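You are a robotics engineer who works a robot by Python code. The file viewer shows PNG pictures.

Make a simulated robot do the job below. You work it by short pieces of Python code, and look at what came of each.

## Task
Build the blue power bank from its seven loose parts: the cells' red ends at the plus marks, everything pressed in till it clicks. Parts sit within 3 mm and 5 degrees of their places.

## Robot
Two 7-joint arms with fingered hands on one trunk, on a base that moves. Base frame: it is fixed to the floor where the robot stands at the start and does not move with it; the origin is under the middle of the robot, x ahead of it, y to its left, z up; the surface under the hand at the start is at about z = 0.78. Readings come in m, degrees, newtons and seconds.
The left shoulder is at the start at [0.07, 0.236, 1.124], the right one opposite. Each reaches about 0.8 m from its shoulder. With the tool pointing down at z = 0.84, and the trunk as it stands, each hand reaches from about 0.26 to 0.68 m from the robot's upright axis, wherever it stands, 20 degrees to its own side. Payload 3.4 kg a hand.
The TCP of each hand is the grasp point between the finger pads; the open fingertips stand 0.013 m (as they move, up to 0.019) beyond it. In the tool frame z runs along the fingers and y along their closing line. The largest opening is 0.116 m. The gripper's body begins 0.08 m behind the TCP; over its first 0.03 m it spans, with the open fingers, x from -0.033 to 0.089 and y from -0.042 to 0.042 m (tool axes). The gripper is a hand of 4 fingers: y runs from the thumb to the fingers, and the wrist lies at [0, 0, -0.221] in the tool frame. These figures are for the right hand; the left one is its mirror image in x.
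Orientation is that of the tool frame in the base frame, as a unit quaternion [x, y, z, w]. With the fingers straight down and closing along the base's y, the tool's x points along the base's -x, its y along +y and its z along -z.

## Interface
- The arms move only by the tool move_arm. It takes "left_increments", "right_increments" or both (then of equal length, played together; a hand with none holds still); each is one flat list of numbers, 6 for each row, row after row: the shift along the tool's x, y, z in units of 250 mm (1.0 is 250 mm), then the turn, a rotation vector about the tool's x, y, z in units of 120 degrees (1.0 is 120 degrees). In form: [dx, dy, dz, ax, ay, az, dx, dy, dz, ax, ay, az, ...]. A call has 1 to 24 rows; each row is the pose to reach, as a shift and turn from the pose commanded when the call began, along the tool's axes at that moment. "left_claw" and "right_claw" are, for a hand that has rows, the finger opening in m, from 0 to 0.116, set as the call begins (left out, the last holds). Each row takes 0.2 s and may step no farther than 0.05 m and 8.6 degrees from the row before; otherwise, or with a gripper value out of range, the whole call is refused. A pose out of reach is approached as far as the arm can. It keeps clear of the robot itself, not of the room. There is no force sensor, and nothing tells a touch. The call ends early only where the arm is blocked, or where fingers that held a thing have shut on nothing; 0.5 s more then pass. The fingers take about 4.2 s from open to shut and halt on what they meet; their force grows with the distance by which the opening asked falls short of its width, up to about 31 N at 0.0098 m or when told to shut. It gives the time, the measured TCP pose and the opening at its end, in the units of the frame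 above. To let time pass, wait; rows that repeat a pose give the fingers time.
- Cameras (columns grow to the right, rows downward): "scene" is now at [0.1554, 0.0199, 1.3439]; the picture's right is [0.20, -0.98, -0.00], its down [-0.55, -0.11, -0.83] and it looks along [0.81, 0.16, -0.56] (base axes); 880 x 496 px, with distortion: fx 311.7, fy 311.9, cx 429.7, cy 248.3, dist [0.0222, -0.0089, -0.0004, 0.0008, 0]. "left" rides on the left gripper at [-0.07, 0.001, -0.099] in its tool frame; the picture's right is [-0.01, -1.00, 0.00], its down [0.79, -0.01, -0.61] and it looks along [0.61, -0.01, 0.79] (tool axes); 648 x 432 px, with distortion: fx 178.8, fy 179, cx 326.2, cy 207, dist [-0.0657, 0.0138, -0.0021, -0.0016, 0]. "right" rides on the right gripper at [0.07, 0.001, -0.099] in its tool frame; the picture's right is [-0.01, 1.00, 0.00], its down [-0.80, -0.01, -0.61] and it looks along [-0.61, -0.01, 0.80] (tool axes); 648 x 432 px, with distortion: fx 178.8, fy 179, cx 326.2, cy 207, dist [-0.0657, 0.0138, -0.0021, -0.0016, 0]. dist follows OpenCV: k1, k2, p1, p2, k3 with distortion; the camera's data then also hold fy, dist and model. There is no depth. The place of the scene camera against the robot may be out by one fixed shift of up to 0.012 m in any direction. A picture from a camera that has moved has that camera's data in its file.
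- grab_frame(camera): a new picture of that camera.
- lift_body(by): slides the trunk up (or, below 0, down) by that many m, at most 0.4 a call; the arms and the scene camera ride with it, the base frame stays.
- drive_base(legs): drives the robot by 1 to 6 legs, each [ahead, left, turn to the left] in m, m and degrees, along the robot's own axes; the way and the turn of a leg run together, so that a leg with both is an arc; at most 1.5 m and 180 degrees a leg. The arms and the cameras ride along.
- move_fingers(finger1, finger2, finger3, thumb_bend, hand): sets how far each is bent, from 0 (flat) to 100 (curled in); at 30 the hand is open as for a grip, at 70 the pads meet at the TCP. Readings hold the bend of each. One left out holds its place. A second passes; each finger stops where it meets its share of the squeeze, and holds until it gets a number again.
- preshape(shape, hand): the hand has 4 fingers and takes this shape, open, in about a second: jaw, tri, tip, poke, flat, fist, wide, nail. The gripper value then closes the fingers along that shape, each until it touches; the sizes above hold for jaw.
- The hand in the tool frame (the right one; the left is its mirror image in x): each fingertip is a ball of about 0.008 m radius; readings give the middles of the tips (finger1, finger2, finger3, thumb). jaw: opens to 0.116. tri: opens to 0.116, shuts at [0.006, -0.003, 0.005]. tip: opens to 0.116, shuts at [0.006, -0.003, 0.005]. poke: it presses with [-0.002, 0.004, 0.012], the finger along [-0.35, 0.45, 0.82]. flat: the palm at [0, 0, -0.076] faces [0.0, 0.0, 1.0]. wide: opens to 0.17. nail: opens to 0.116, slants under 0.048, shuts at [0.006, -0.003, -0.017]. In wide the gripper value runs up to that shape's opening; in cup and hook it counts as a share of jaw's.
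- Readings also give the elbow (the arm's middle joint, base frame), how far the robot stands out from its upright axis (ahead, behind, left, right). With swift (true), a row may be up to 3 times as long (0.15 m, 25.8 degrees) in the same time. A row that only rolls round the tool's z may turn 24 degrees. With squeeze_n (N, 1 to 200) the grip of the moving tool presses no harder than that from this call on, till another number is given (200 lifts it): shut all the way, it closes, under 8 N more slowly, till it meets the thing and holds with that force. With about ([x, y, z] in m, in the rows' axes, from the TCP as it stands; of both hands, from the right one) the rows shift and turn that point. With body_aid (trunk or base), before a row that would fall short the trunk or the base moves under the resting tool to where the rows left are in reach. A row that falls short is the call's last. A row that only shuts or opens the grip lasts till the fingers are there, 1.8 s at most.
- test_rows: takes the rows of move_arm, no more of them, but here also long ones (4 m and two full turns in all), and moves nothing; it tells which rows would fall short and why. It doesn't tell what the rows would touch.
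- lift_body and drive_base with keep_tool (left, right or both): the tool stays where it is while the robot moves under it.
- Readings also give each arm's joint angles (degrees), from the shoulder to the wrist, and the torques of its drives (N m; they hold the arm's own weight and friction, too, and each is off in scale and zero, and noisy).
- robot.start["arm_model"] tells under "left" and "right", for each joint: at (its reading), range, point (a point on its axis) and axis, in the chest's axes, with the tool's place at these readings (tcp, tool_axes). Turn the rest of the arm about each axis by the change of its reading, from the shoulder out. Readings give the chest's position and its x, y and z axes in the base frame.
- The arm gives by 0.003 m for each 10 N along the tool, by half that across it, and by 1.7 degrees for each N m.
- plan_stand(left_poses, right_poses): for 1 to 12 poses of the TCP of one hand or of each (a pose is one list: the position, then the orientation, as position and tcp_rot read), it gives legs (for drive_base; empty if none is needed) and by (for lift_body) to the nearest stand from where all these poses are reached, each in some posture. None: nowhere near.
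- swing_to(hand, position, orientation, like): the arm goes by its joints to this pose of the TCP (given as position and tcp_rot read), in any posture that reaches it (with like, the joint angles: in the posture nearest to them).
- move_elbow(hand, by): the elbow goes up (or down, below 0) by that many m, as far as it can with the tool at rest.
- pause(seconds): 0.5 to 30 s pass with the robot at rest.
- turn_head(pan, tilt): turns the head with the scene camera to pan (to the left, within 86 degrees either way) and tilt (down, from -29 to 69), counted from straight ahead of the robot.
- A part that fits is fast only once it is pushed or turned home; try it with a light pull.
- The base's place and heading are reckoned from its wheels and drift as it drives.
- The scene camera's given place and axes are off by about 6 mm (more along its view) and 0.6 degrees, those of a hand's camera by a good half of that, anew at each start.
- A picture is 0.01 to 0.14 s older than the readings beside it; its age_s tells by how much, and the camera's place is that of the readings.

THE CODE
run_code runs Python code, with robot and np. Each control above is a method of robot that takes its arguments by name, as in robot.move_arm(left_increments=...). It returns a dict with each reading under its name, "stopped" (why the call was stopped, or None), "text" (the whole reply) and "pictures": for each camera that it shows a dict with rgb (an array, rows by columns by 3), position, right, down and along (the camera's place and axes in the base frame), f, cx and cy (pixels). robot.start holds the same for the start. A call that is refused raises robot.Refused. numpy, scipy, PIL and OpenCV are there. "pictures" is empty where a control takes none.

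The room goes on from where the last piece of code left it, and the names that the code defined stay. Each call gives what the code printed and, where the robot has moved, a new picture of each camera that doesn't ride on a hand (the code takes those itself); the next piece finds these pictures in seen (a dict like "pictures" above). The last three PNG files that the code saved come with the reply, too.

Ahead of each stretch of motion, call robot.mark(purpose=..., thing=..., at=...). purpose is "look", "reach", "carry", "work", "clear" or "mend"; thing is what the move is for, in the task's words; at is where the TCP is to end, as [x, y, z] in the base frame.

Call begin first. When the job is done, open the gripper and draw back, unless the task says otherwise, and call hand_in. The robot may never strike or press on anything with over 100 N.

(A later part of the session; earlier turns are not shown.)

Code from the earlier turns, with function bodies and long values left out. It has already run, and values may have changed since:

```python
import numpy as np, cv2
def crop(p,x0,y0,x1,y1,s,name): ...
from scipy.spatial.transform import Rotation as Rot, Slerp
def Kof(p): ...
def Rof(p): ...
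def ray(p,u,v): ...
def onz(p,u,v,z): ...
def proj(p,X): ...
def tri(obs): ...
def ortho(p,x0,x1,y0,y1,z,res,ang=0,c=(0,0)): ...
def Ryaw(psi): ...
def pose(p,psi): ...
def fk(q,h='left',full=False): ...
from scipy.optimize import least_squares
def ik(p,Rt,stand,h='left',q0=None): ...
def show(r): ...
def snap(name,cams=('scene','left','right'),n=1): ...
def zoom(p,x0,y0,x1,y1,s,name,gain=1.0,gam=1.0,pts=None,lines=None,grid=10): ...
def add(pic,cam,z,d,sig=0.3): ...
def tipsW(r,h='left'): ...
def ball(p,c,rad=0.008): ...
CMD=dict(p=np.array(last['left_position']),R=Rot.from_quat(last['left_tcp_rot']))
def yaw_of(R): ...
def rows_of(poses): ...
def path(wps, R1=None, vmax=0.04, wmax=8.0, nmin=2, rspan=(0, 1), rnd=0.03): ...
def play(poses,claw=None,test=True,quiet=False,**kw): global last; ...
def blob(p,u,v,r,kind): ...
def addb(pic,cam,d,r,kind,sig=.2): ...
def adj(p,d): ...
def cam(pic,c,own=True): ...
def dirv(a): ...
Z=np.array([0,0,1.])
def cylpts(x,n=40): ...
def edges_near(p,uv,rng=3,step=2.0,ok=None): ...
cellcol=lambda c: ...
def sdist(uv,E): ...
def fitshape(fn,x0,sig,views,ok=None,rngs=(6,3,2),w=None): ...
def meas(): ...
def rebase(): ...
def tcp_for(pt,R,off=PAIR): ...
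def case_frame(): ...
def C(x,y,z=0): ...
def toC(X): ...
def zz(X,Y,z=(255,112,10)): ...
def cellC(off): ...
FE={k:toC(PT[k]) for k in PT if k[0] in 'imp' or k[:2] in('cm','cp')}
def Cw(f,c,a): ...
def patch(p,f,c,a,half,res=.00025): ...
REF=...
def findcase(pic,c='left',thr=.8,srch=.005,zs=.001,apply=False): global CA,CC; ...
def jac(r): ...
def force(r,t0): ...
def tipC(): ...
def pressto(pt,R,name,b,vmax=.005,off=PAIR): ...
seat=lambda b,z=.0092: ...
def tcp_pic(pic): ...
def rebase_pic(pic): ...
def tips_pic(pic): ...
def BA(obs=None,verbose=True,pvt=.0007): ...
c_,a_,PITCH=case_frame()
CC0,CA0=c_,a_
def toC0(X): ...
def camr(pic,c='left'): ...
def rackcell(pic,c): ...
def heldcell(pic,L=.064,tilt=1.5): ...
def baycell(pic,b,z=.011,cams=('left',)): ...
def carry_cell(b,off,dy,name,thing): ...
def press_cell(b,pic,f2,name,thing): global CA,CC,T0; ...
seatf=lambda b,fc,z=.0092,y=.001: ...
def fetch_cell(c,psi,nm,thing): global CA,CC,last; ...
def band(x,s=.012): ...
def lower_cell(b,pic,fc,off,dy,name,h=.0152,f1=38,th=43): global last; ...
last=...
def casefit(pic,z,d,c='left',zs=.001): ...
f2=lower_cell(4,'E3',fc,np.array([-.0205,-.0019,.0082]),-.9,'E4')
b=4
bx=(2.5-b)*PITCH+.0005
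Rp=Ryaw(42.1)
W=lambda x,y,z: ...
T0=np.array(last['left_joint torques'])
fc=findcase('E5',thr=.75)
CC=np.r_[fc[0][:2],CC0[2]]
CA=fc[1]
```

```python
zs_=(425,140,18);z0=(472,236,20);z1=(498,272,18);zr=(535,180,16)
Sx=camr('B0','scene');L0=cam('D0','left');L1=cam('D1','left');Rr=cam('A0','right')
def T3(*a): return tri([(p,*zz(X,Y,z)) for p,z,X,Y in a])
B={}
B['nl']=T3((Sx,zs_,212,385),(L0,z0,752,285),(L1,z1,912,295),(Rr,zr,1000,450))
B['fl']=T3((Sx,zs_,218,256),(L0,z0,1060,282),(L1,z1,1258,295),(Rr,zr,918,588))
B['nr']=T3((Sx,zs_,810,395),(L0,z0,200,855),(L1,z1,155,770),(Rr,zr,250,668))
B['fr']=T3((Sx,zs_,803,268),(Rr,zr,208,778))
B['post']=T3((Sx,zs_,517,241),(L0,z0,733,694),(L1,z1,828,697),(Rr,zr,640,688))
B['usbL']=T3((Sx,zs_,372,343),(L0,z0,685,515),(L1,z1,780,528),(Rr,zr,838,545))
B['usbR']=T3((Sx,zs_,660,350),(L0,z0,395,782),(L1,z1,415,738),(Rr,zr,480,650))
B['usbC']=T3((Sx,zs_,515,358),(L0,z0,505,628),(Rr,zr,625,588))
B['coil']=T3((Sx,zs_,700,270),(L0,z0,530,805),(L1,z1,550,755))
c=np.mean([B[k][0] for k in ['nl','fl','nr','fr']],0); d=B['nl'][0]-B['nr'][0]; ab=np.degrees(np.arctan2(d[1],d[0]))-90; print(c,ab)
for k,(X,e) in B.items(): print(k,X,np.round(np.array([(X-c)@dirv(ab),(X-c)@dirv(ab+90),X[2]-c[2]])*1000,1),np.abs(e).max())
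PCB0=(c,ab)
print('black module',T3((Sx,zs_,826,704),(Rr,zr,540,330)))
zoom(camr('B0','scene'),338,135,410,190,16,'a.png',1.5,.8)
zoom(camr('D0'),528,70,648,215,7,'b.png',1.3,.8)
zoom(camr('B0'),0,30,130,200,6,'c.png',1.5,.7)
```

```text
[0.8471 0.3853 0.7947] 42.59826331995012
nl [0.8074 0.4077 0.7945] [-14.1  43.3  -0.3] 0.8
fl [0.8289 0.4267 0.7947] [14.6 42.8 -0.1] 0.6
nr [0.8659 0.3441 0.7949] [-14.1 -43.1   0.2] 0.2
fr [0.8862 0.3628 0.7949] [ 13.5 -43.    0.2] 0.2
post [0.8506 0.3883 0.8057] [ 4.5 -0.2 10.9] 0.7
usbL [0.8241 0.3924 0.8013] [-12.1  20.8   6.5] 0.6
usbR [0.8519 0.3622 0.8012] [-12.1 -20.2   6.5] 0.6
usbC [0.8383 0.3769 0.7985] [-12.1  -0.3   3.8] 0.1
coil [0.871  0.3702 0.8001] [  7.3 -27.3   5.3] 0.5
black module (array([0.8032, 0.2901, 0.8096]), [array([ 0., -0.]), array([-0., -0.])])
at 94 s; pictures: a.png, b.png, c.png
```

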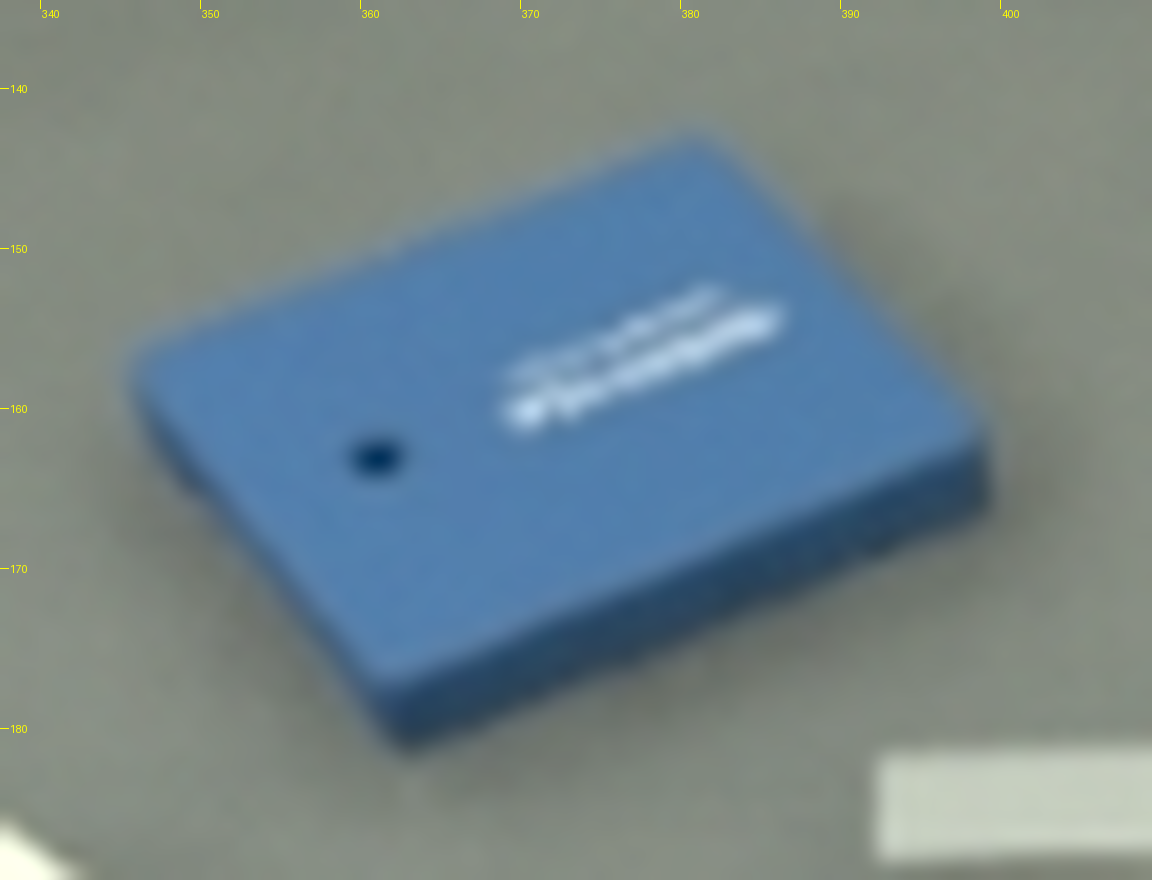

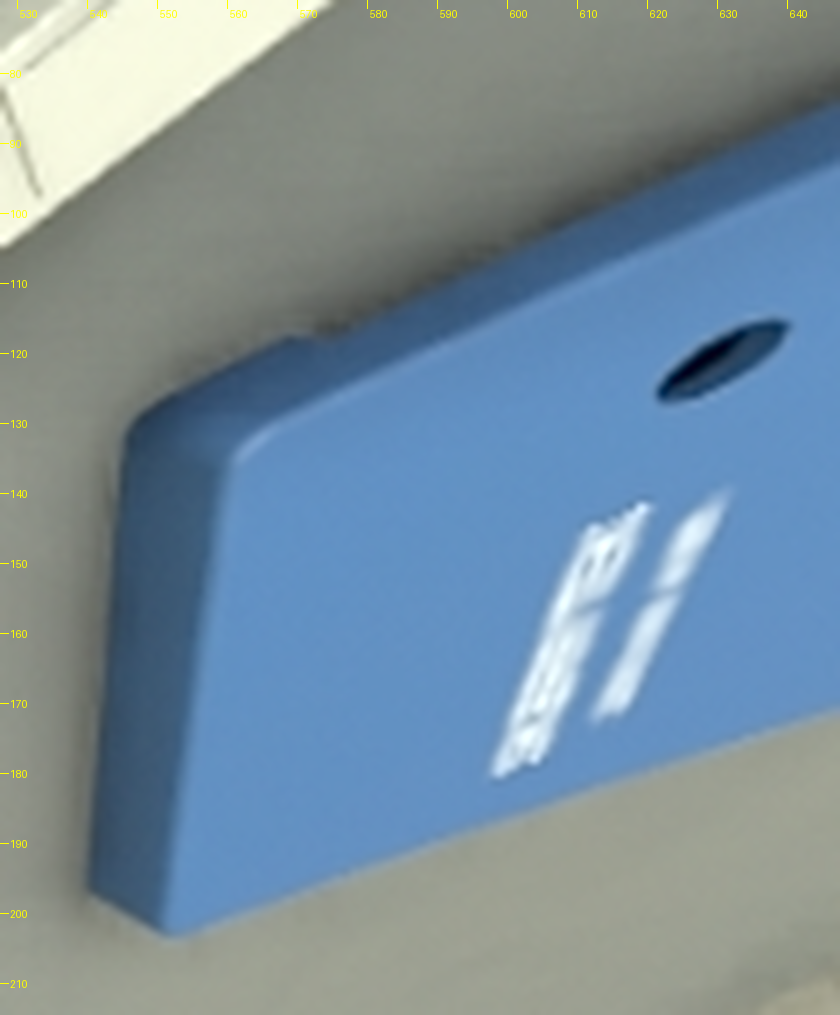

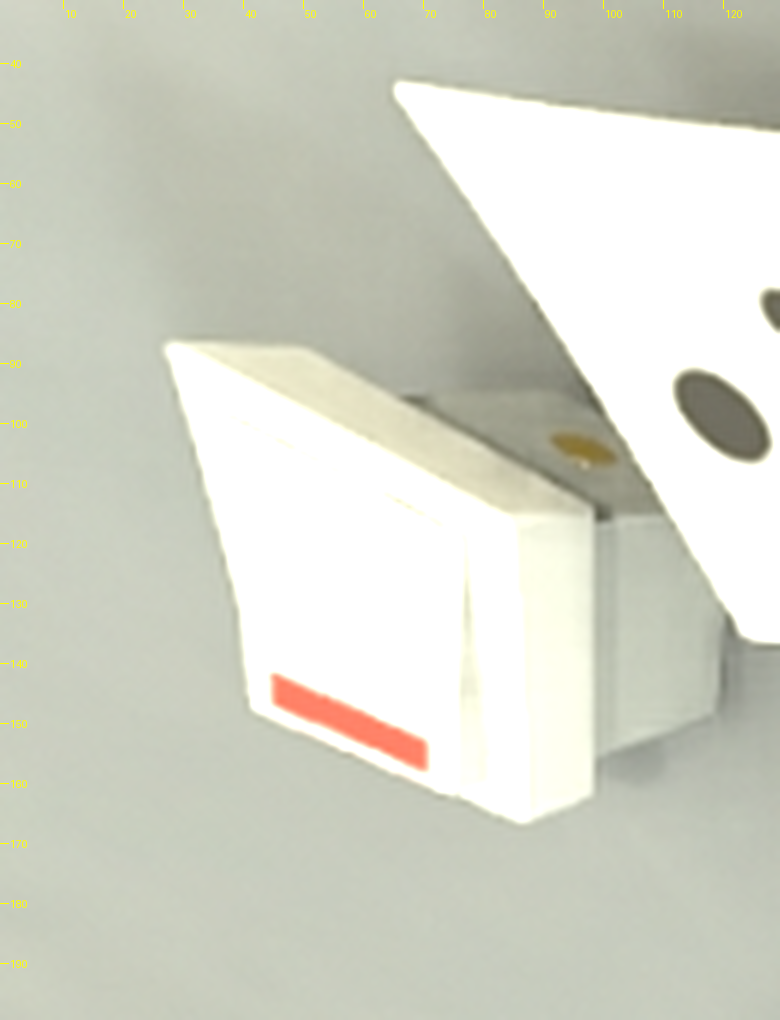

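```python
Rg=Ryaw(42.6); g=tcp_for([.8506,.3883,.8032],Rg); D=np.array([.096,.074,0])
robot.mark(purpose='clear',thing='fourth cell',at=list(map(float,CMD['p']+[0,0,.022])))
play(path([CMD['p']+[0,0,.022]],vmax=.015),test=False,quiet=True)
robot.mark(purpose='reach',thing='circuit board',at=list(map(float,g)))
rebase(); play(path([CMD['p']+[0,.01,.04],g-D+[0,0,.057]],Rg,vmax=.045,rnd=.04),claw=.013)
snap('P00',n=3,cams=('scene','right','left'))
bl=Rot.from_euler('z',-14.6,degrees=True).apply(D)
last=robot.drive_base(legs=[[float(bl[0]),float(bl[1]),0]]); show(last); print(last['robot x, y, heading']); rebase()
snap('P0',n=4)
zoom(camr('P0'),0,0,648,432,2,'a.png',1.1,.9,grid=50)
zoom(camr('P0'),255,100,400,190,10,'b.png',1.2,.8,pts=[v[0] for v in B.values()])
zoom(camr('P00','right'),442,38,550,152,9,'c.png',1.5,.8)
```

```text
err mm [ 1.4  0.7 -0.6] deg [ 0.02 -0.36  0.46] yaw 42.56 stopped None
test: 10 every row is in reach
left fingertips at the last pose, as now bent (base frame): [[0.744, 0.326, 0.86], [0.716, 0.301, 0.86], [0.739, 0.275, 0.861], [0.768, 0.3, 0.86]]
t 98.3 stopped None pos [0.7415, 0.301, 0.8642] rot [-0.362, 0.932, 0.002, -0.001] w 0.0117
  q [80.7, 33.6, -78.9, 56.7, -99.8, 90.7, -39.6] tq [14.51, 0.57, 5.28, 1.22, -0.04, -0.04, 0.0]
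  tips [[-0.0187, 0.0134, 0.0041], [0.0193, 0.0141, 0.0047], [0.0194, -0.0138, 0.005], [-0.0192, -0.0136, 0.0043]] bend [66.0, 66.0, 66.0, 66.0]
  err mm [ 0.7 -0.6 -1. ] deg [ 0.17  0.19 -0.15] yaw 42.45 stopped None
t 100.3 stopped None pos [0.8363, 0.3743, 0.8652] rot [-0.36, 0.933, 0.001, 0.0] w 0.0117
  q [80.7, 33.4, -78.9, 56.5, -99.8, 90.7, -39.7] tq [14.36, 0.17, 5.32, 0.76, -0.06, -0.03, -0.09]
  tips [[-0.0187, 0.0134, 0.0041], [0.0193, 0.0141, 0.0047], [0.0194, -0.0138, 0.005], [-0.0192, -0.0136, 0.0043]] bend [66.0, 66.0, 66.0, 66.0]
[0.3175, -0.04, 14.4]
at 100 s; pictures: scene, a.png, b.png, c.png
```

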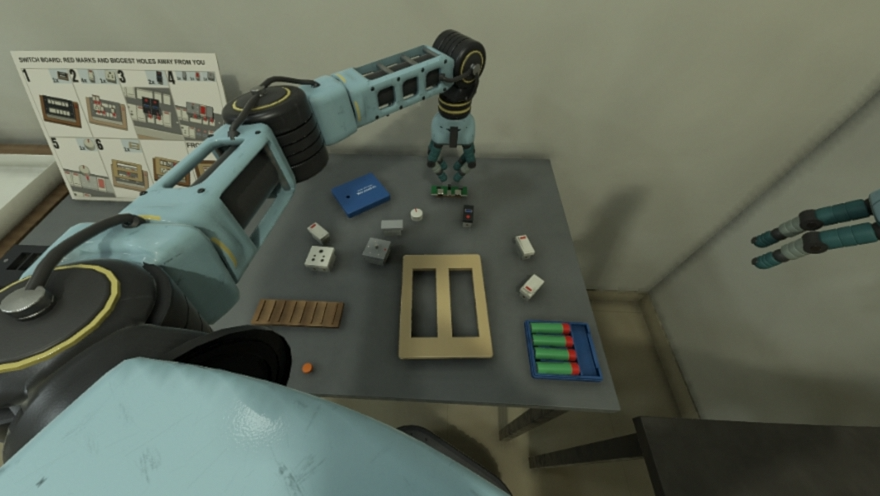

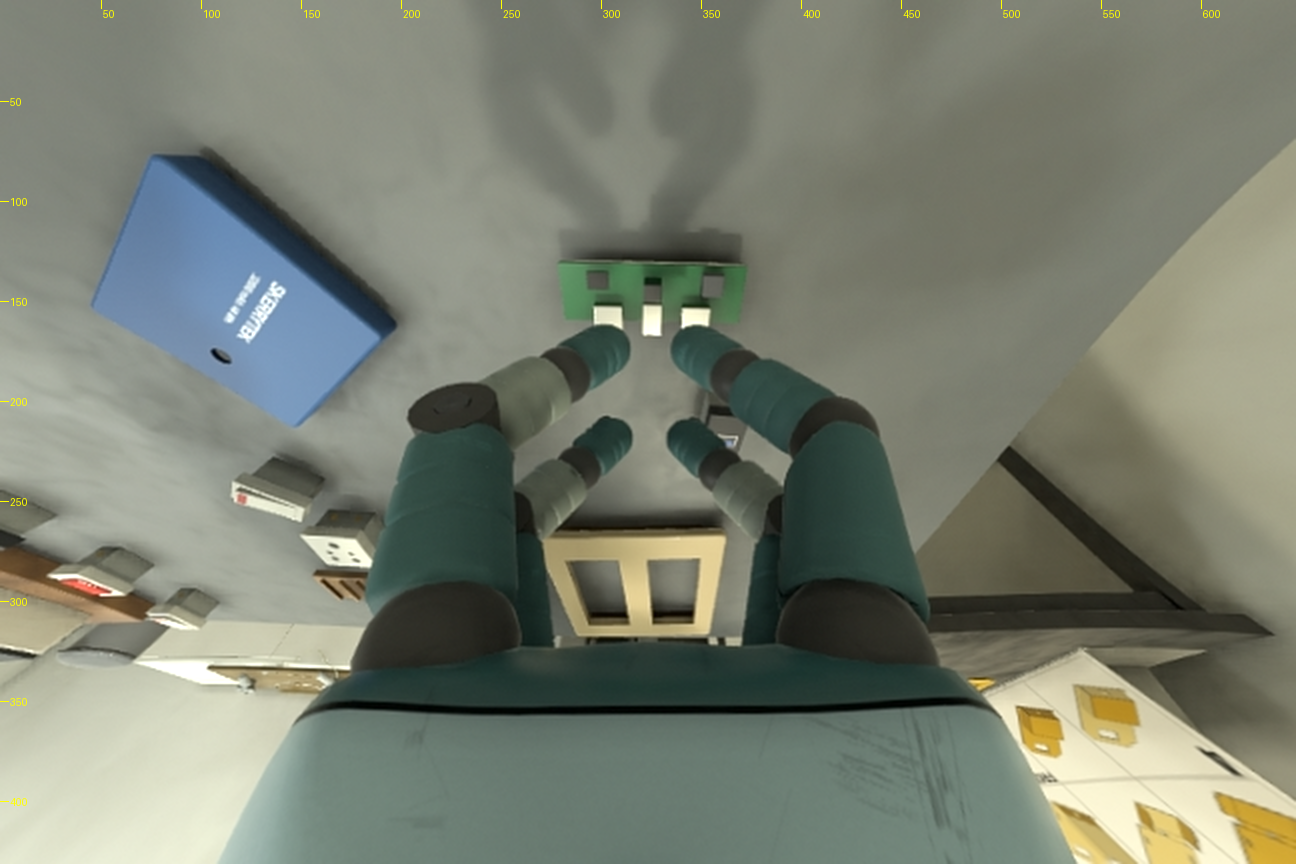

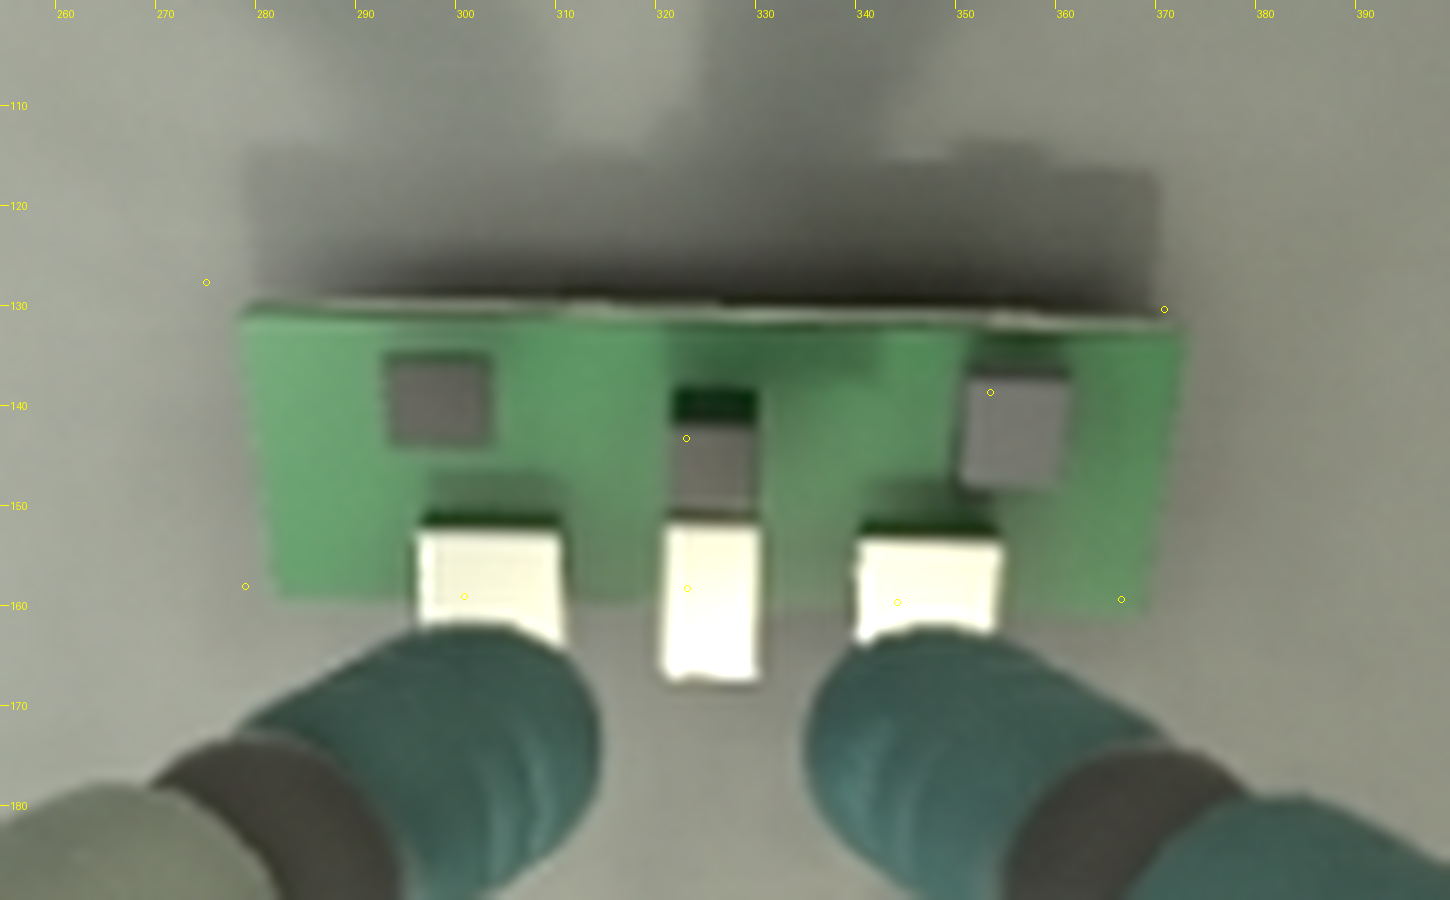

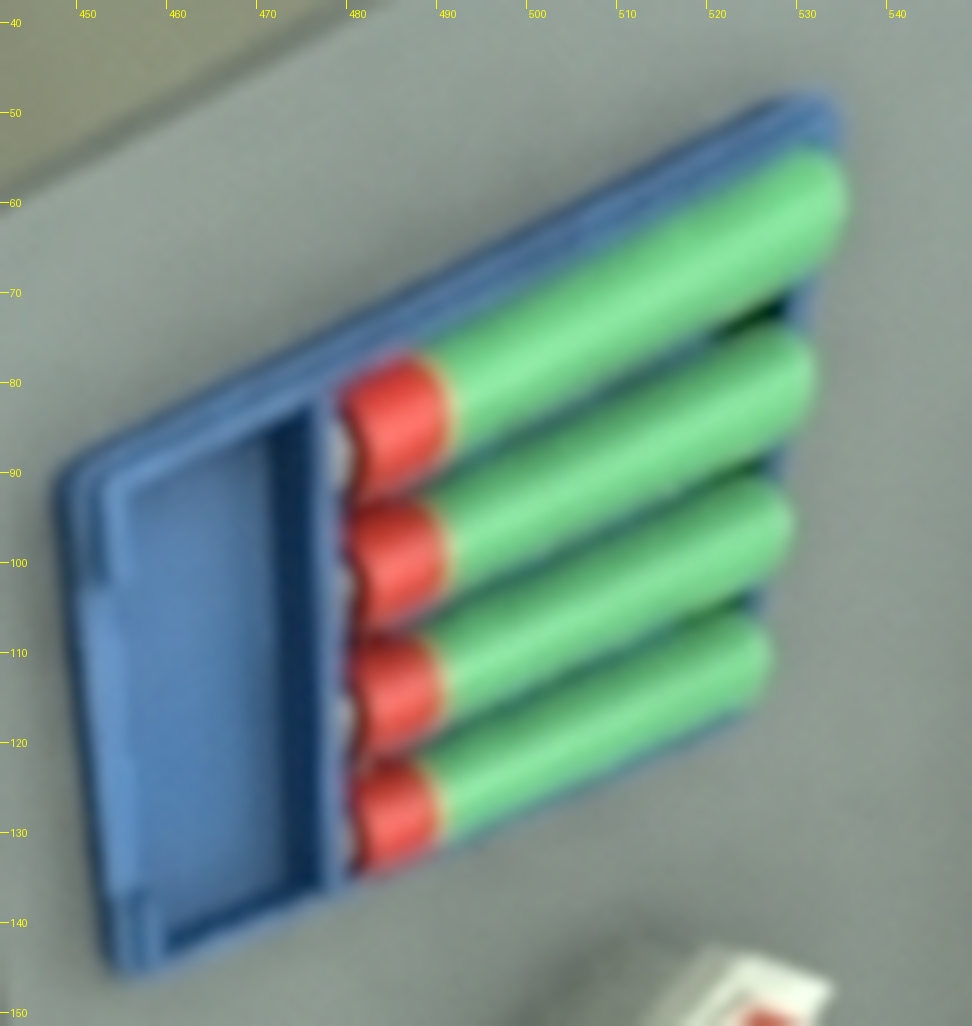

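```python
p=camr('P0'); zp=(255,100,10); zt=.7947
Q={k:onz(p,*zz(X,Y,zp),zt+h) for k,(X,Y,h) in dict(fl=(238,317,0),fr=(1188,337,0),nl=(277,595,0),nr=(1146,613,0),pfl=(671,424,.011),pfr=(758,425,.011),pnr=(758,512,.011),pnl=(670,511,.011),pbase=(714,386,0),cfl=(965,380,.005),cnr=(1060,489,.005),cnl=(957,487,.005),uLl=(418,531,.0065),uLr=(562,533,.0065),uRl=(858,540,.0065),uRr=(1003,542,.0065),uCn=(710,680,.0035),uCf=(712,523,.0035),chip=(437,403,.0015)).items()}
c=np.mean([Q[k] for k in ['nl','fl','nr','fr']],0); d=Q['nl']-Q['nr']+Q['fl']-Q['fr']; ab=np.degrees(np.arctan2(d[1],d[0]))-90; print(c,ab)
BM={k:np.array([(X-c)@dirv(ab),(X-c)@dirv(ab+90),X[2]-c[2]]) for k,X in Q.items()}
for k in BM: print(k,np.round(BM[k]*1000,1))
post=np.mean([Q[k] for k in ['pfl','pfr','pnr','pnl']],0)
Rg=Ryaw(ab); rebase_pic('P0')
play(path([tcp_for([*post[:2],zt+.021],Rg)],Rg,vmax=.018),test=False,quiet=True)
snap('P1',n=3,cams=('left','scene'))
zoom(camr('P1'),245,120,405,230,9,'a.png',1.2,.8,pts=list(Q.values()))
zoom(camr('P1','scene'),415,150,490,215,14,'b.png',1.4,.8)
```

```text
[0.8475 0.3821 0.7947] 42.16063279553683
fl [13.2 43.1  0. ]
fr [ 13.3 -42.8   0. ]
nl [-13.2  42.9   0. ]
nr [-13.3 -43.2   0. ]
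pfl [ 7.7  3.9 11. ]
pfr [ 7.8 -3.7 11. ]
pnr [ 0.  -3.9 11. ]
pnl [-0.1  3.9 11. ]
pbase [7.8 0.2 0. ]
cfl [ 10.3 -22.2   5. ]
cnr [  0.7 -31.9   5. ]
cnl [  0.6 -22.4   5. ]
uLl [-4.  27.4  6.5]
uLr [-4.  14.   6.5]
uRl [ -4.1 -13.4   6.5]
uRr [ -3.9 -27.    6.5]
uCn [-19.9   0.    3.5]
uCf [-3.9  0.1  3.5]
chip [ 6.2 25.5  1.5]
  err mm [ 1.1  0.4 -1.4] deg [0.13 0.3  0.29] yaw 42.45 stopped None
at 102 s; pictures: scene, a.png, b.png
```

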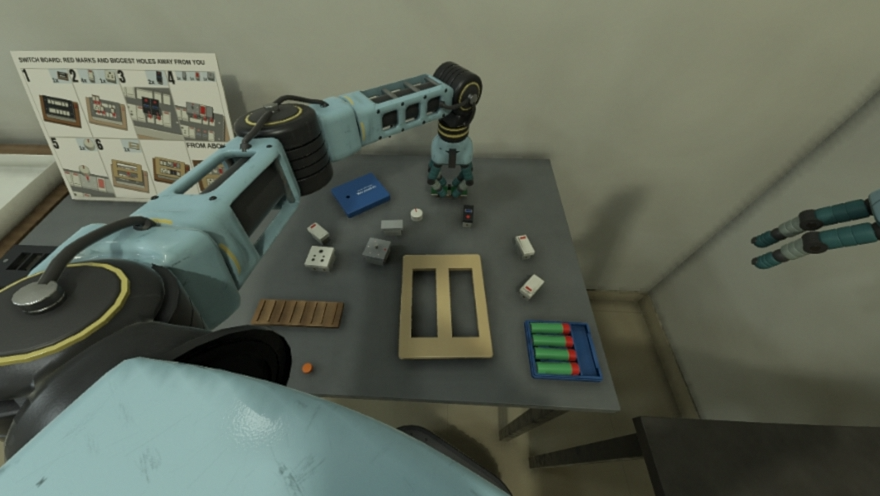

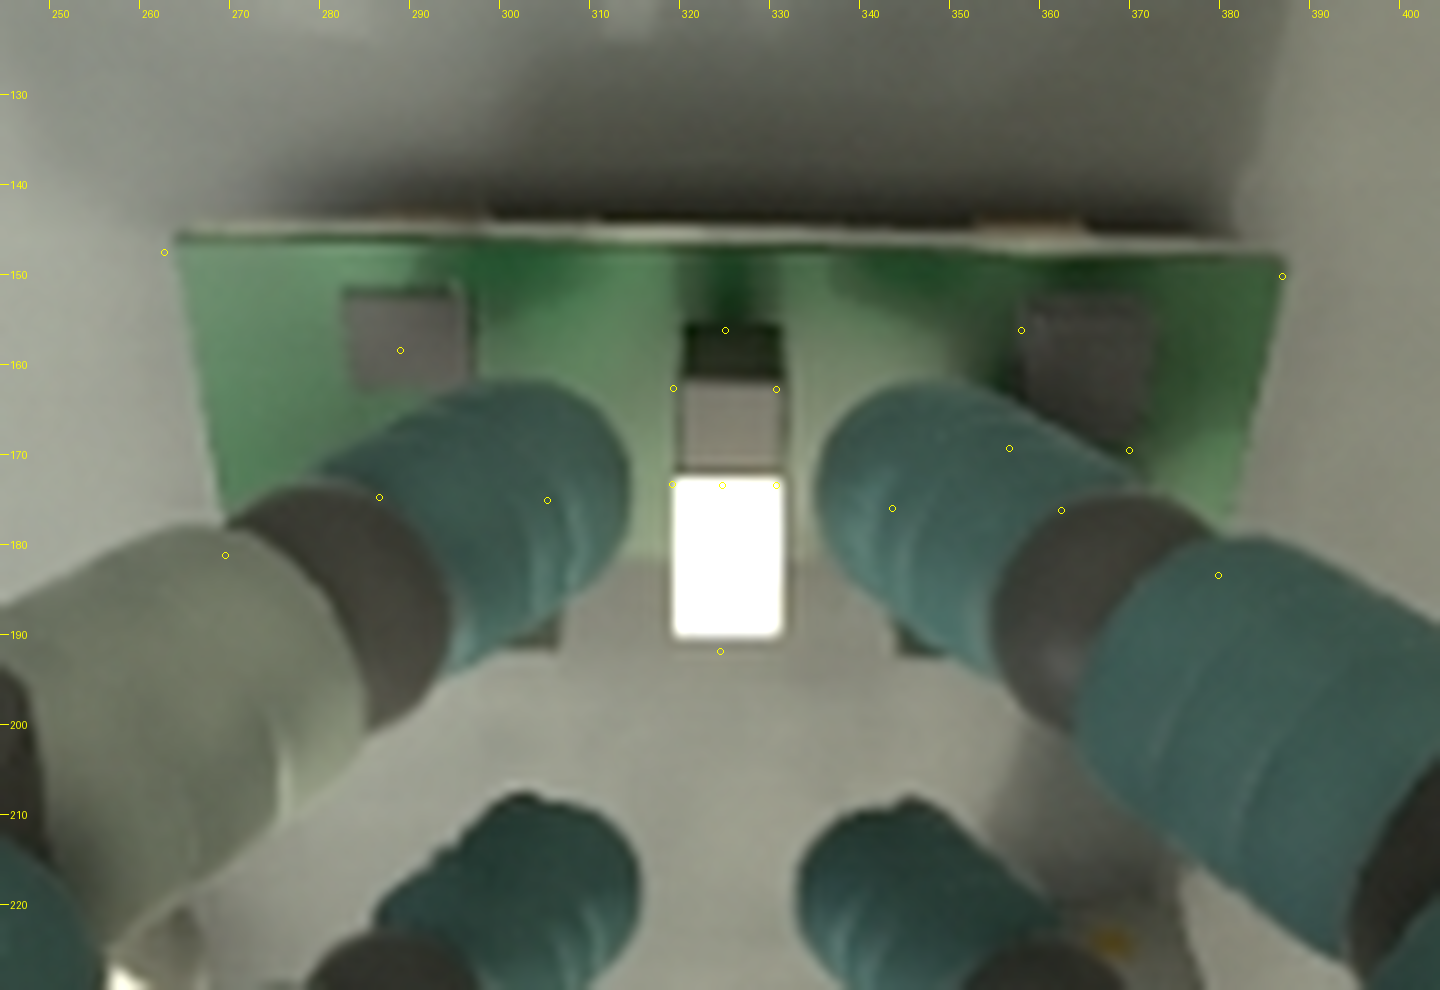

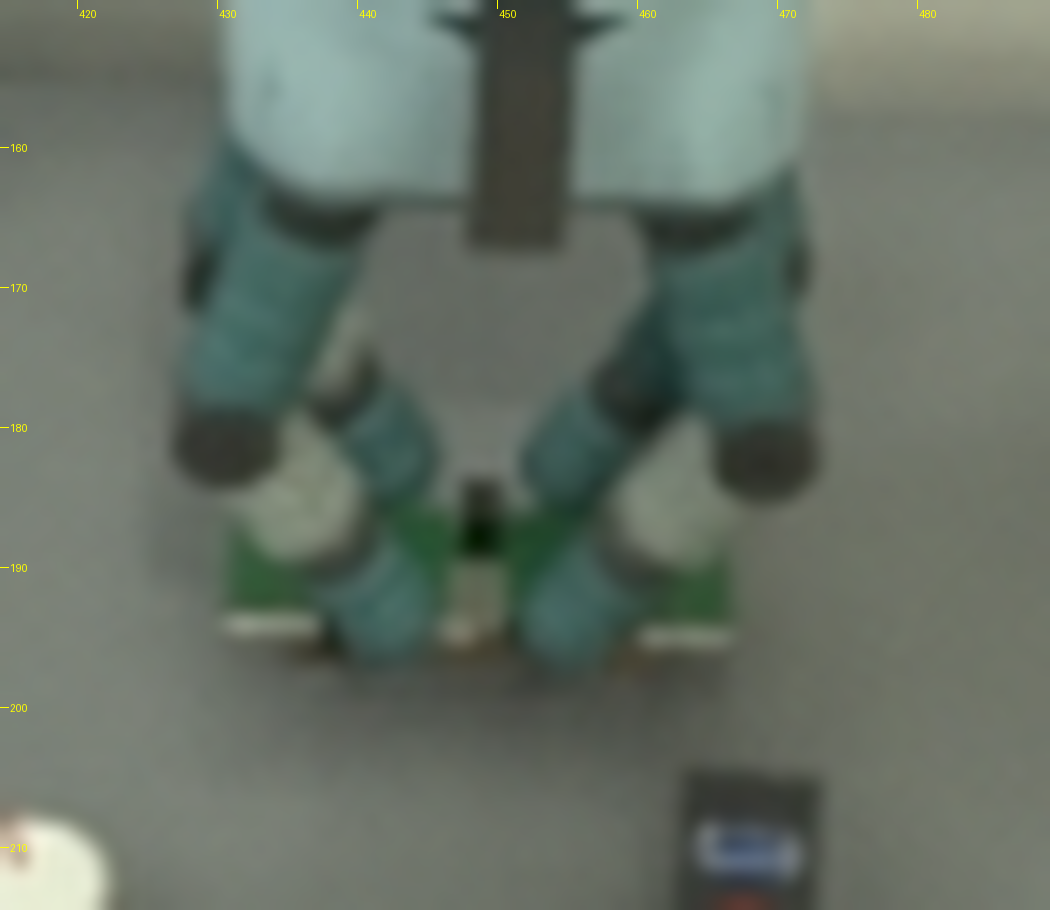

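```python
def rigidfit(pic,z,d,M,c0,a0,zs=.0007,c='left',tilt=1e-4):
    p=camr(pic,c); F=np.array([M[k] for k in d]); U=np.array([zz(*d[k],z) for k in d])
    Wf=lambda x:Cw(Rot.from_rotvec(np.radians([x[4],x[5],0])).apply(F),c0+x[:3]/1000,a0+x[3])
    f=lambda x:np.r_[((proj(p,Wf(x))-U)/.4).ravel(),x[2]/1000/zs,x[4:]/tilt]
    s=least_squares(f,np.zeros(6)+1e-3,loss='soft_l1'); x=s.x
    print('fit',np.round(x,2),'res',np.round(s.fun[:-3]*.4,1)); return c0+x[:3]/1000,a0+x[3]
fb=rigidfit('P1',(245,120,9),dict(fl=(174,240),fr=(1288,262),pfl=(679,380),pfr=(786,381),pbase=(732,322),uCn=(728,637),chip=(408,344)),BM,c,ab)
Rg=Ryaw(fb[1]); rebase_pic('P1'); T0=np.array(last['left_joint torques'])
play(path([tcp_for(Cw([.0042,0,.008],*fb)[0],Rg,np.array([-.019,0,.0046]))],Rg,vmax=.005),test=False,quiet=True); print(force(last,T0))
snap('P2',n=3,cams=('left','scene'))
zoom(camr('P2'),245,120,405,230,9,'a.png',1.2,.8,pts=Cw(list(BM.values()),*fb),lines=[ball(camr('P2'),c_) for c_ in tips_pic('P2')])
zoom(camr('P2','scene'),415,150,490,215,14,'b.png',1.4,.8)
```

```text
fit [ 0.81 -0.04 -0.57  0.22 -0.   -0.  ] res [-0.2  0.5  0.1  0.3  0.2 -0.2 -0.2 -0.3  0.  -0.2  0.   0.6 -0.  -0.2]
  err mm [-0.2 -0.6  2.6] deg [-0.28 -0.23 -0.08] yaw 42.31 stopped None
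(array([ 0.1, -0. ,  3.9]), 4.0)
at 103 s; pictures: scene, a.png, b.png
```

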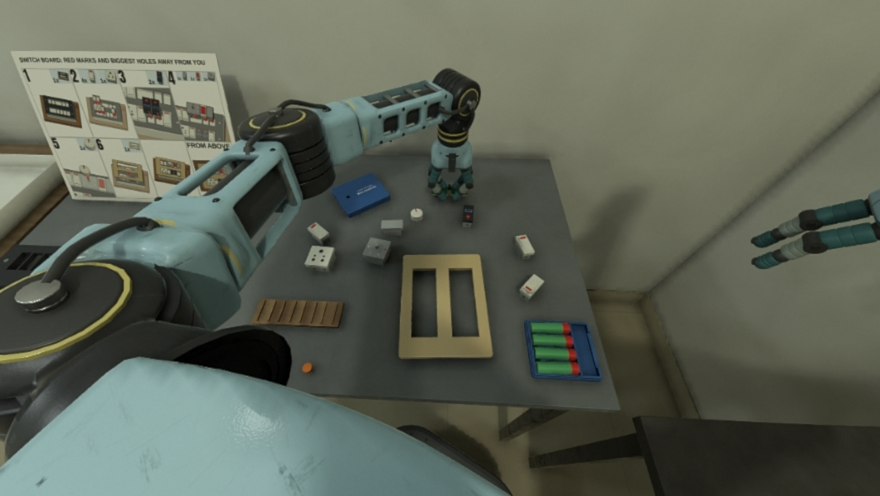

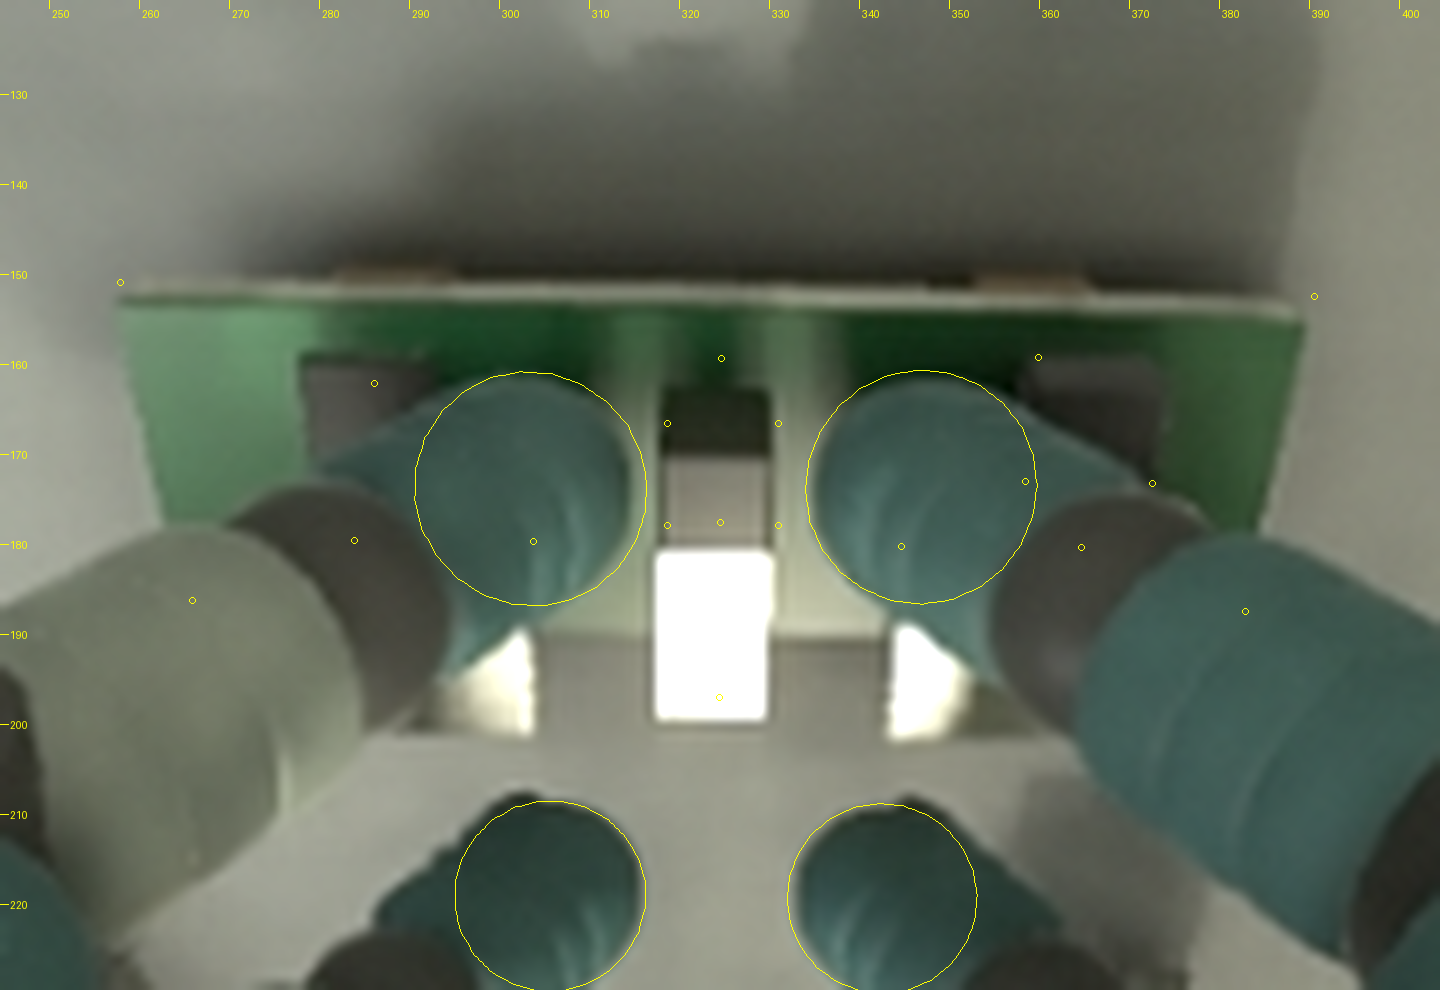

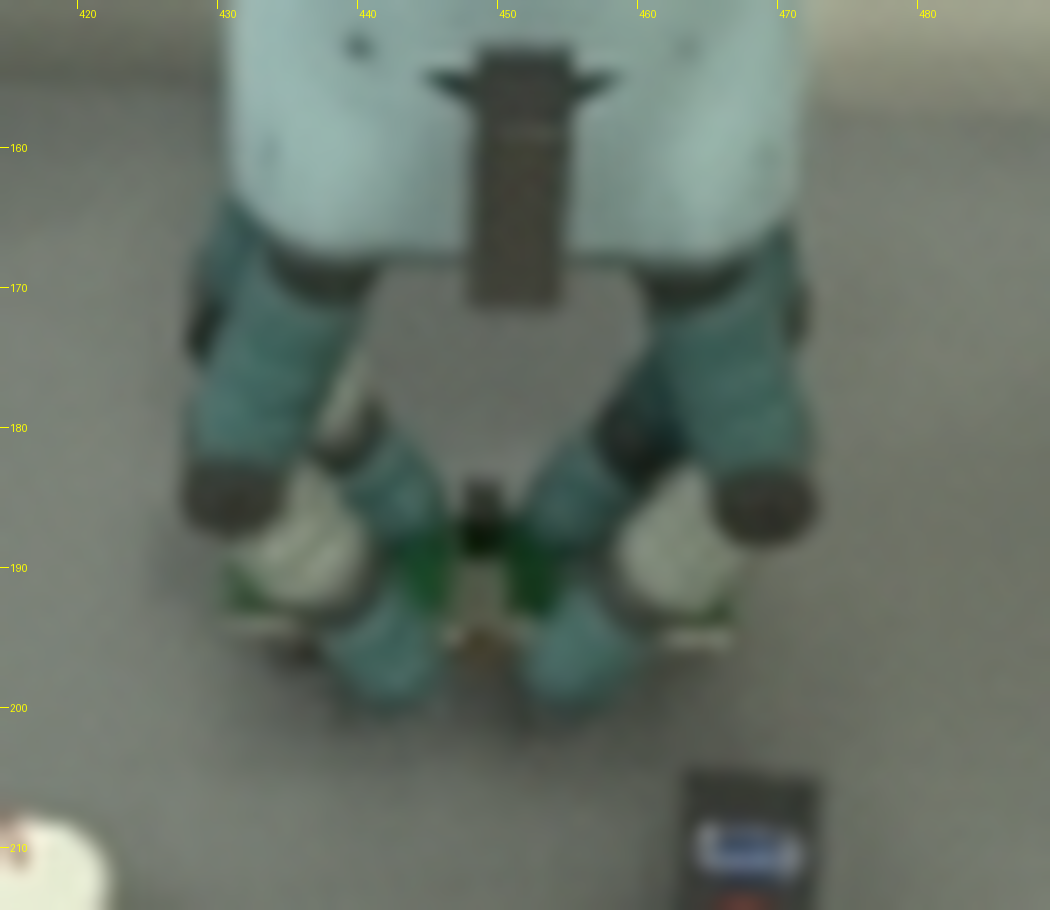

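```python
fb2=rigidfit('P2',(245,120,9),dict(fl=(114,304),fr=(1308,327),pfl=(659,458),pfr=(773,459),pbase=(715,387),uCn=(712,721)),BM,*fb,zs=.002)
print((tips_pic('P2')-fb2[0])@np.stack([dirv(fb2[1]),dirv(fb2[1]+90),Z],1)*1000)
play([(CMD['p']+[0,0,.0005]+.0004*dirv(fb[1]+90),CMD['R'])]*4,claw=0.0,squeeze_n=22,test=False)
snap('P3',n=3,cams=('left','scene'))
zoom(camr('P3'),245,120,405,230,9,'a.png',1.2,.8)
```

```text
fit [-1.57 -0.77  1.25 -0.43 -0.   -0.  ] res [ 0.   0.3  0.   0.3  0.2 -0.5 -0.1 -0.5  0.   0.  -0.1  0.2]
[[  4.4166  12.841   10.2573]
 [-33.5862  13.3257   9.6223]
 [-33.5312 -14.5759   9.5248]
 [  5.0666 -14.1565  10.2537]]
t 104.6 stopped None pos [0.8374, 0.3722, 0.8084] rot [-0.361, 0.932, -0.004, 0.0] w 0.0019
  q [75.6, 31.8, -80.1, 53.4, -100.9, 84.1, -41.0] tq [13.24, 1.33, 4.41, 0.63, 0.01, 0.1, -0.06]
  tips [[-0.0187, 0.0106, 0.0039], [0.0182, 0.0037, 0.0041], [0.0184, -0.0063, 0.0029], [-0.0188, -0.0074, 0.0046]] bend [69.0, 72.0, 71.0, 72.0]
  err mm [ 0.3 -0.1  1.2] deg [-0.43 -0.17 -0.03] yaw 42.35 stopped None
at 105 s; pictures: scene, a.png
```

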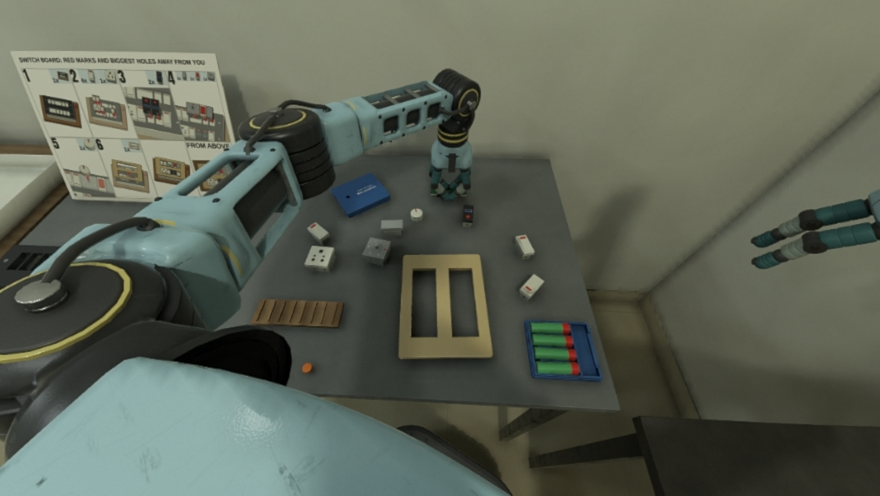

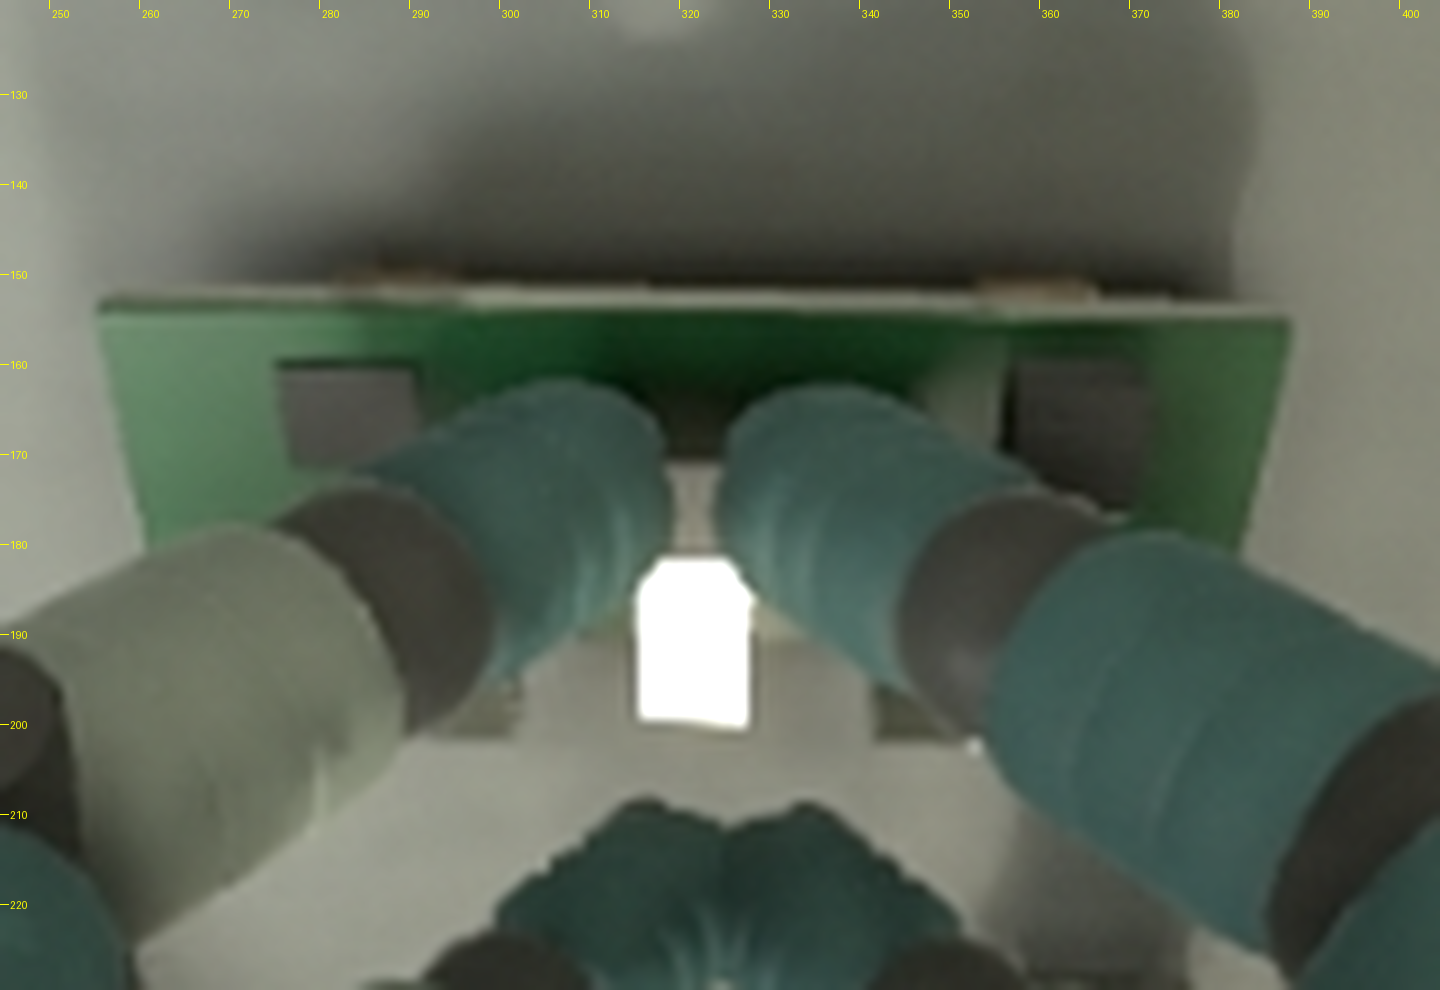

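```python
robot.mark(purpose='carry',thing='circuit board',at=list(map(float,C(0,-.065,.019))))
play(path([CMD['p']+[0,0,.02]],vmax=.007),test=False)
snap('P4',n=3,cams=('left','scene','right'))
zoom(camr('P4'),245,120,405,230,9,'a.png',1.2,.8)
zoom(camr('P4','scene'),415,150,490,215,14,'b.png',1.4,.8)
lip=lambda fc:Cw([FE[k] for k in ['ifl','ifr','inr','inl','ifl']],*fc)
zoom(camr('P4','scene'),512,308,620,395,11,'c.png',1.4,.8,lines=[lip((CC,CA))])
```

```text
t 106.0 stopped None pos [0.836, 0.3719, 0.8284] rot [-0.361, 0.932, -0.004, -0.001] w 0.0021
  q [77.3, 32.9, -79.6, 55.3, -100.4, 86.4, -40.2] tq [15.29, 1.52, 5.4, 0.72, -0.03, 0.05, -0.08]
  tips [[-0.0187, 0.0106, 0.0039], [0.0182, 0.0037, 0.0041], [0.0184, -0.0063, 0.0029], [-0.0188, -0.0074, 0.0046]] bend [68.0, 72.0, 71.0, 72.0]
  err mm [-1.1 -0.4  1.2] deg [-0.47 -0.06 -0.03] yaw 42.35 stopped None
at 106 s; pictures: scene, a.png, b.png, c.png
```

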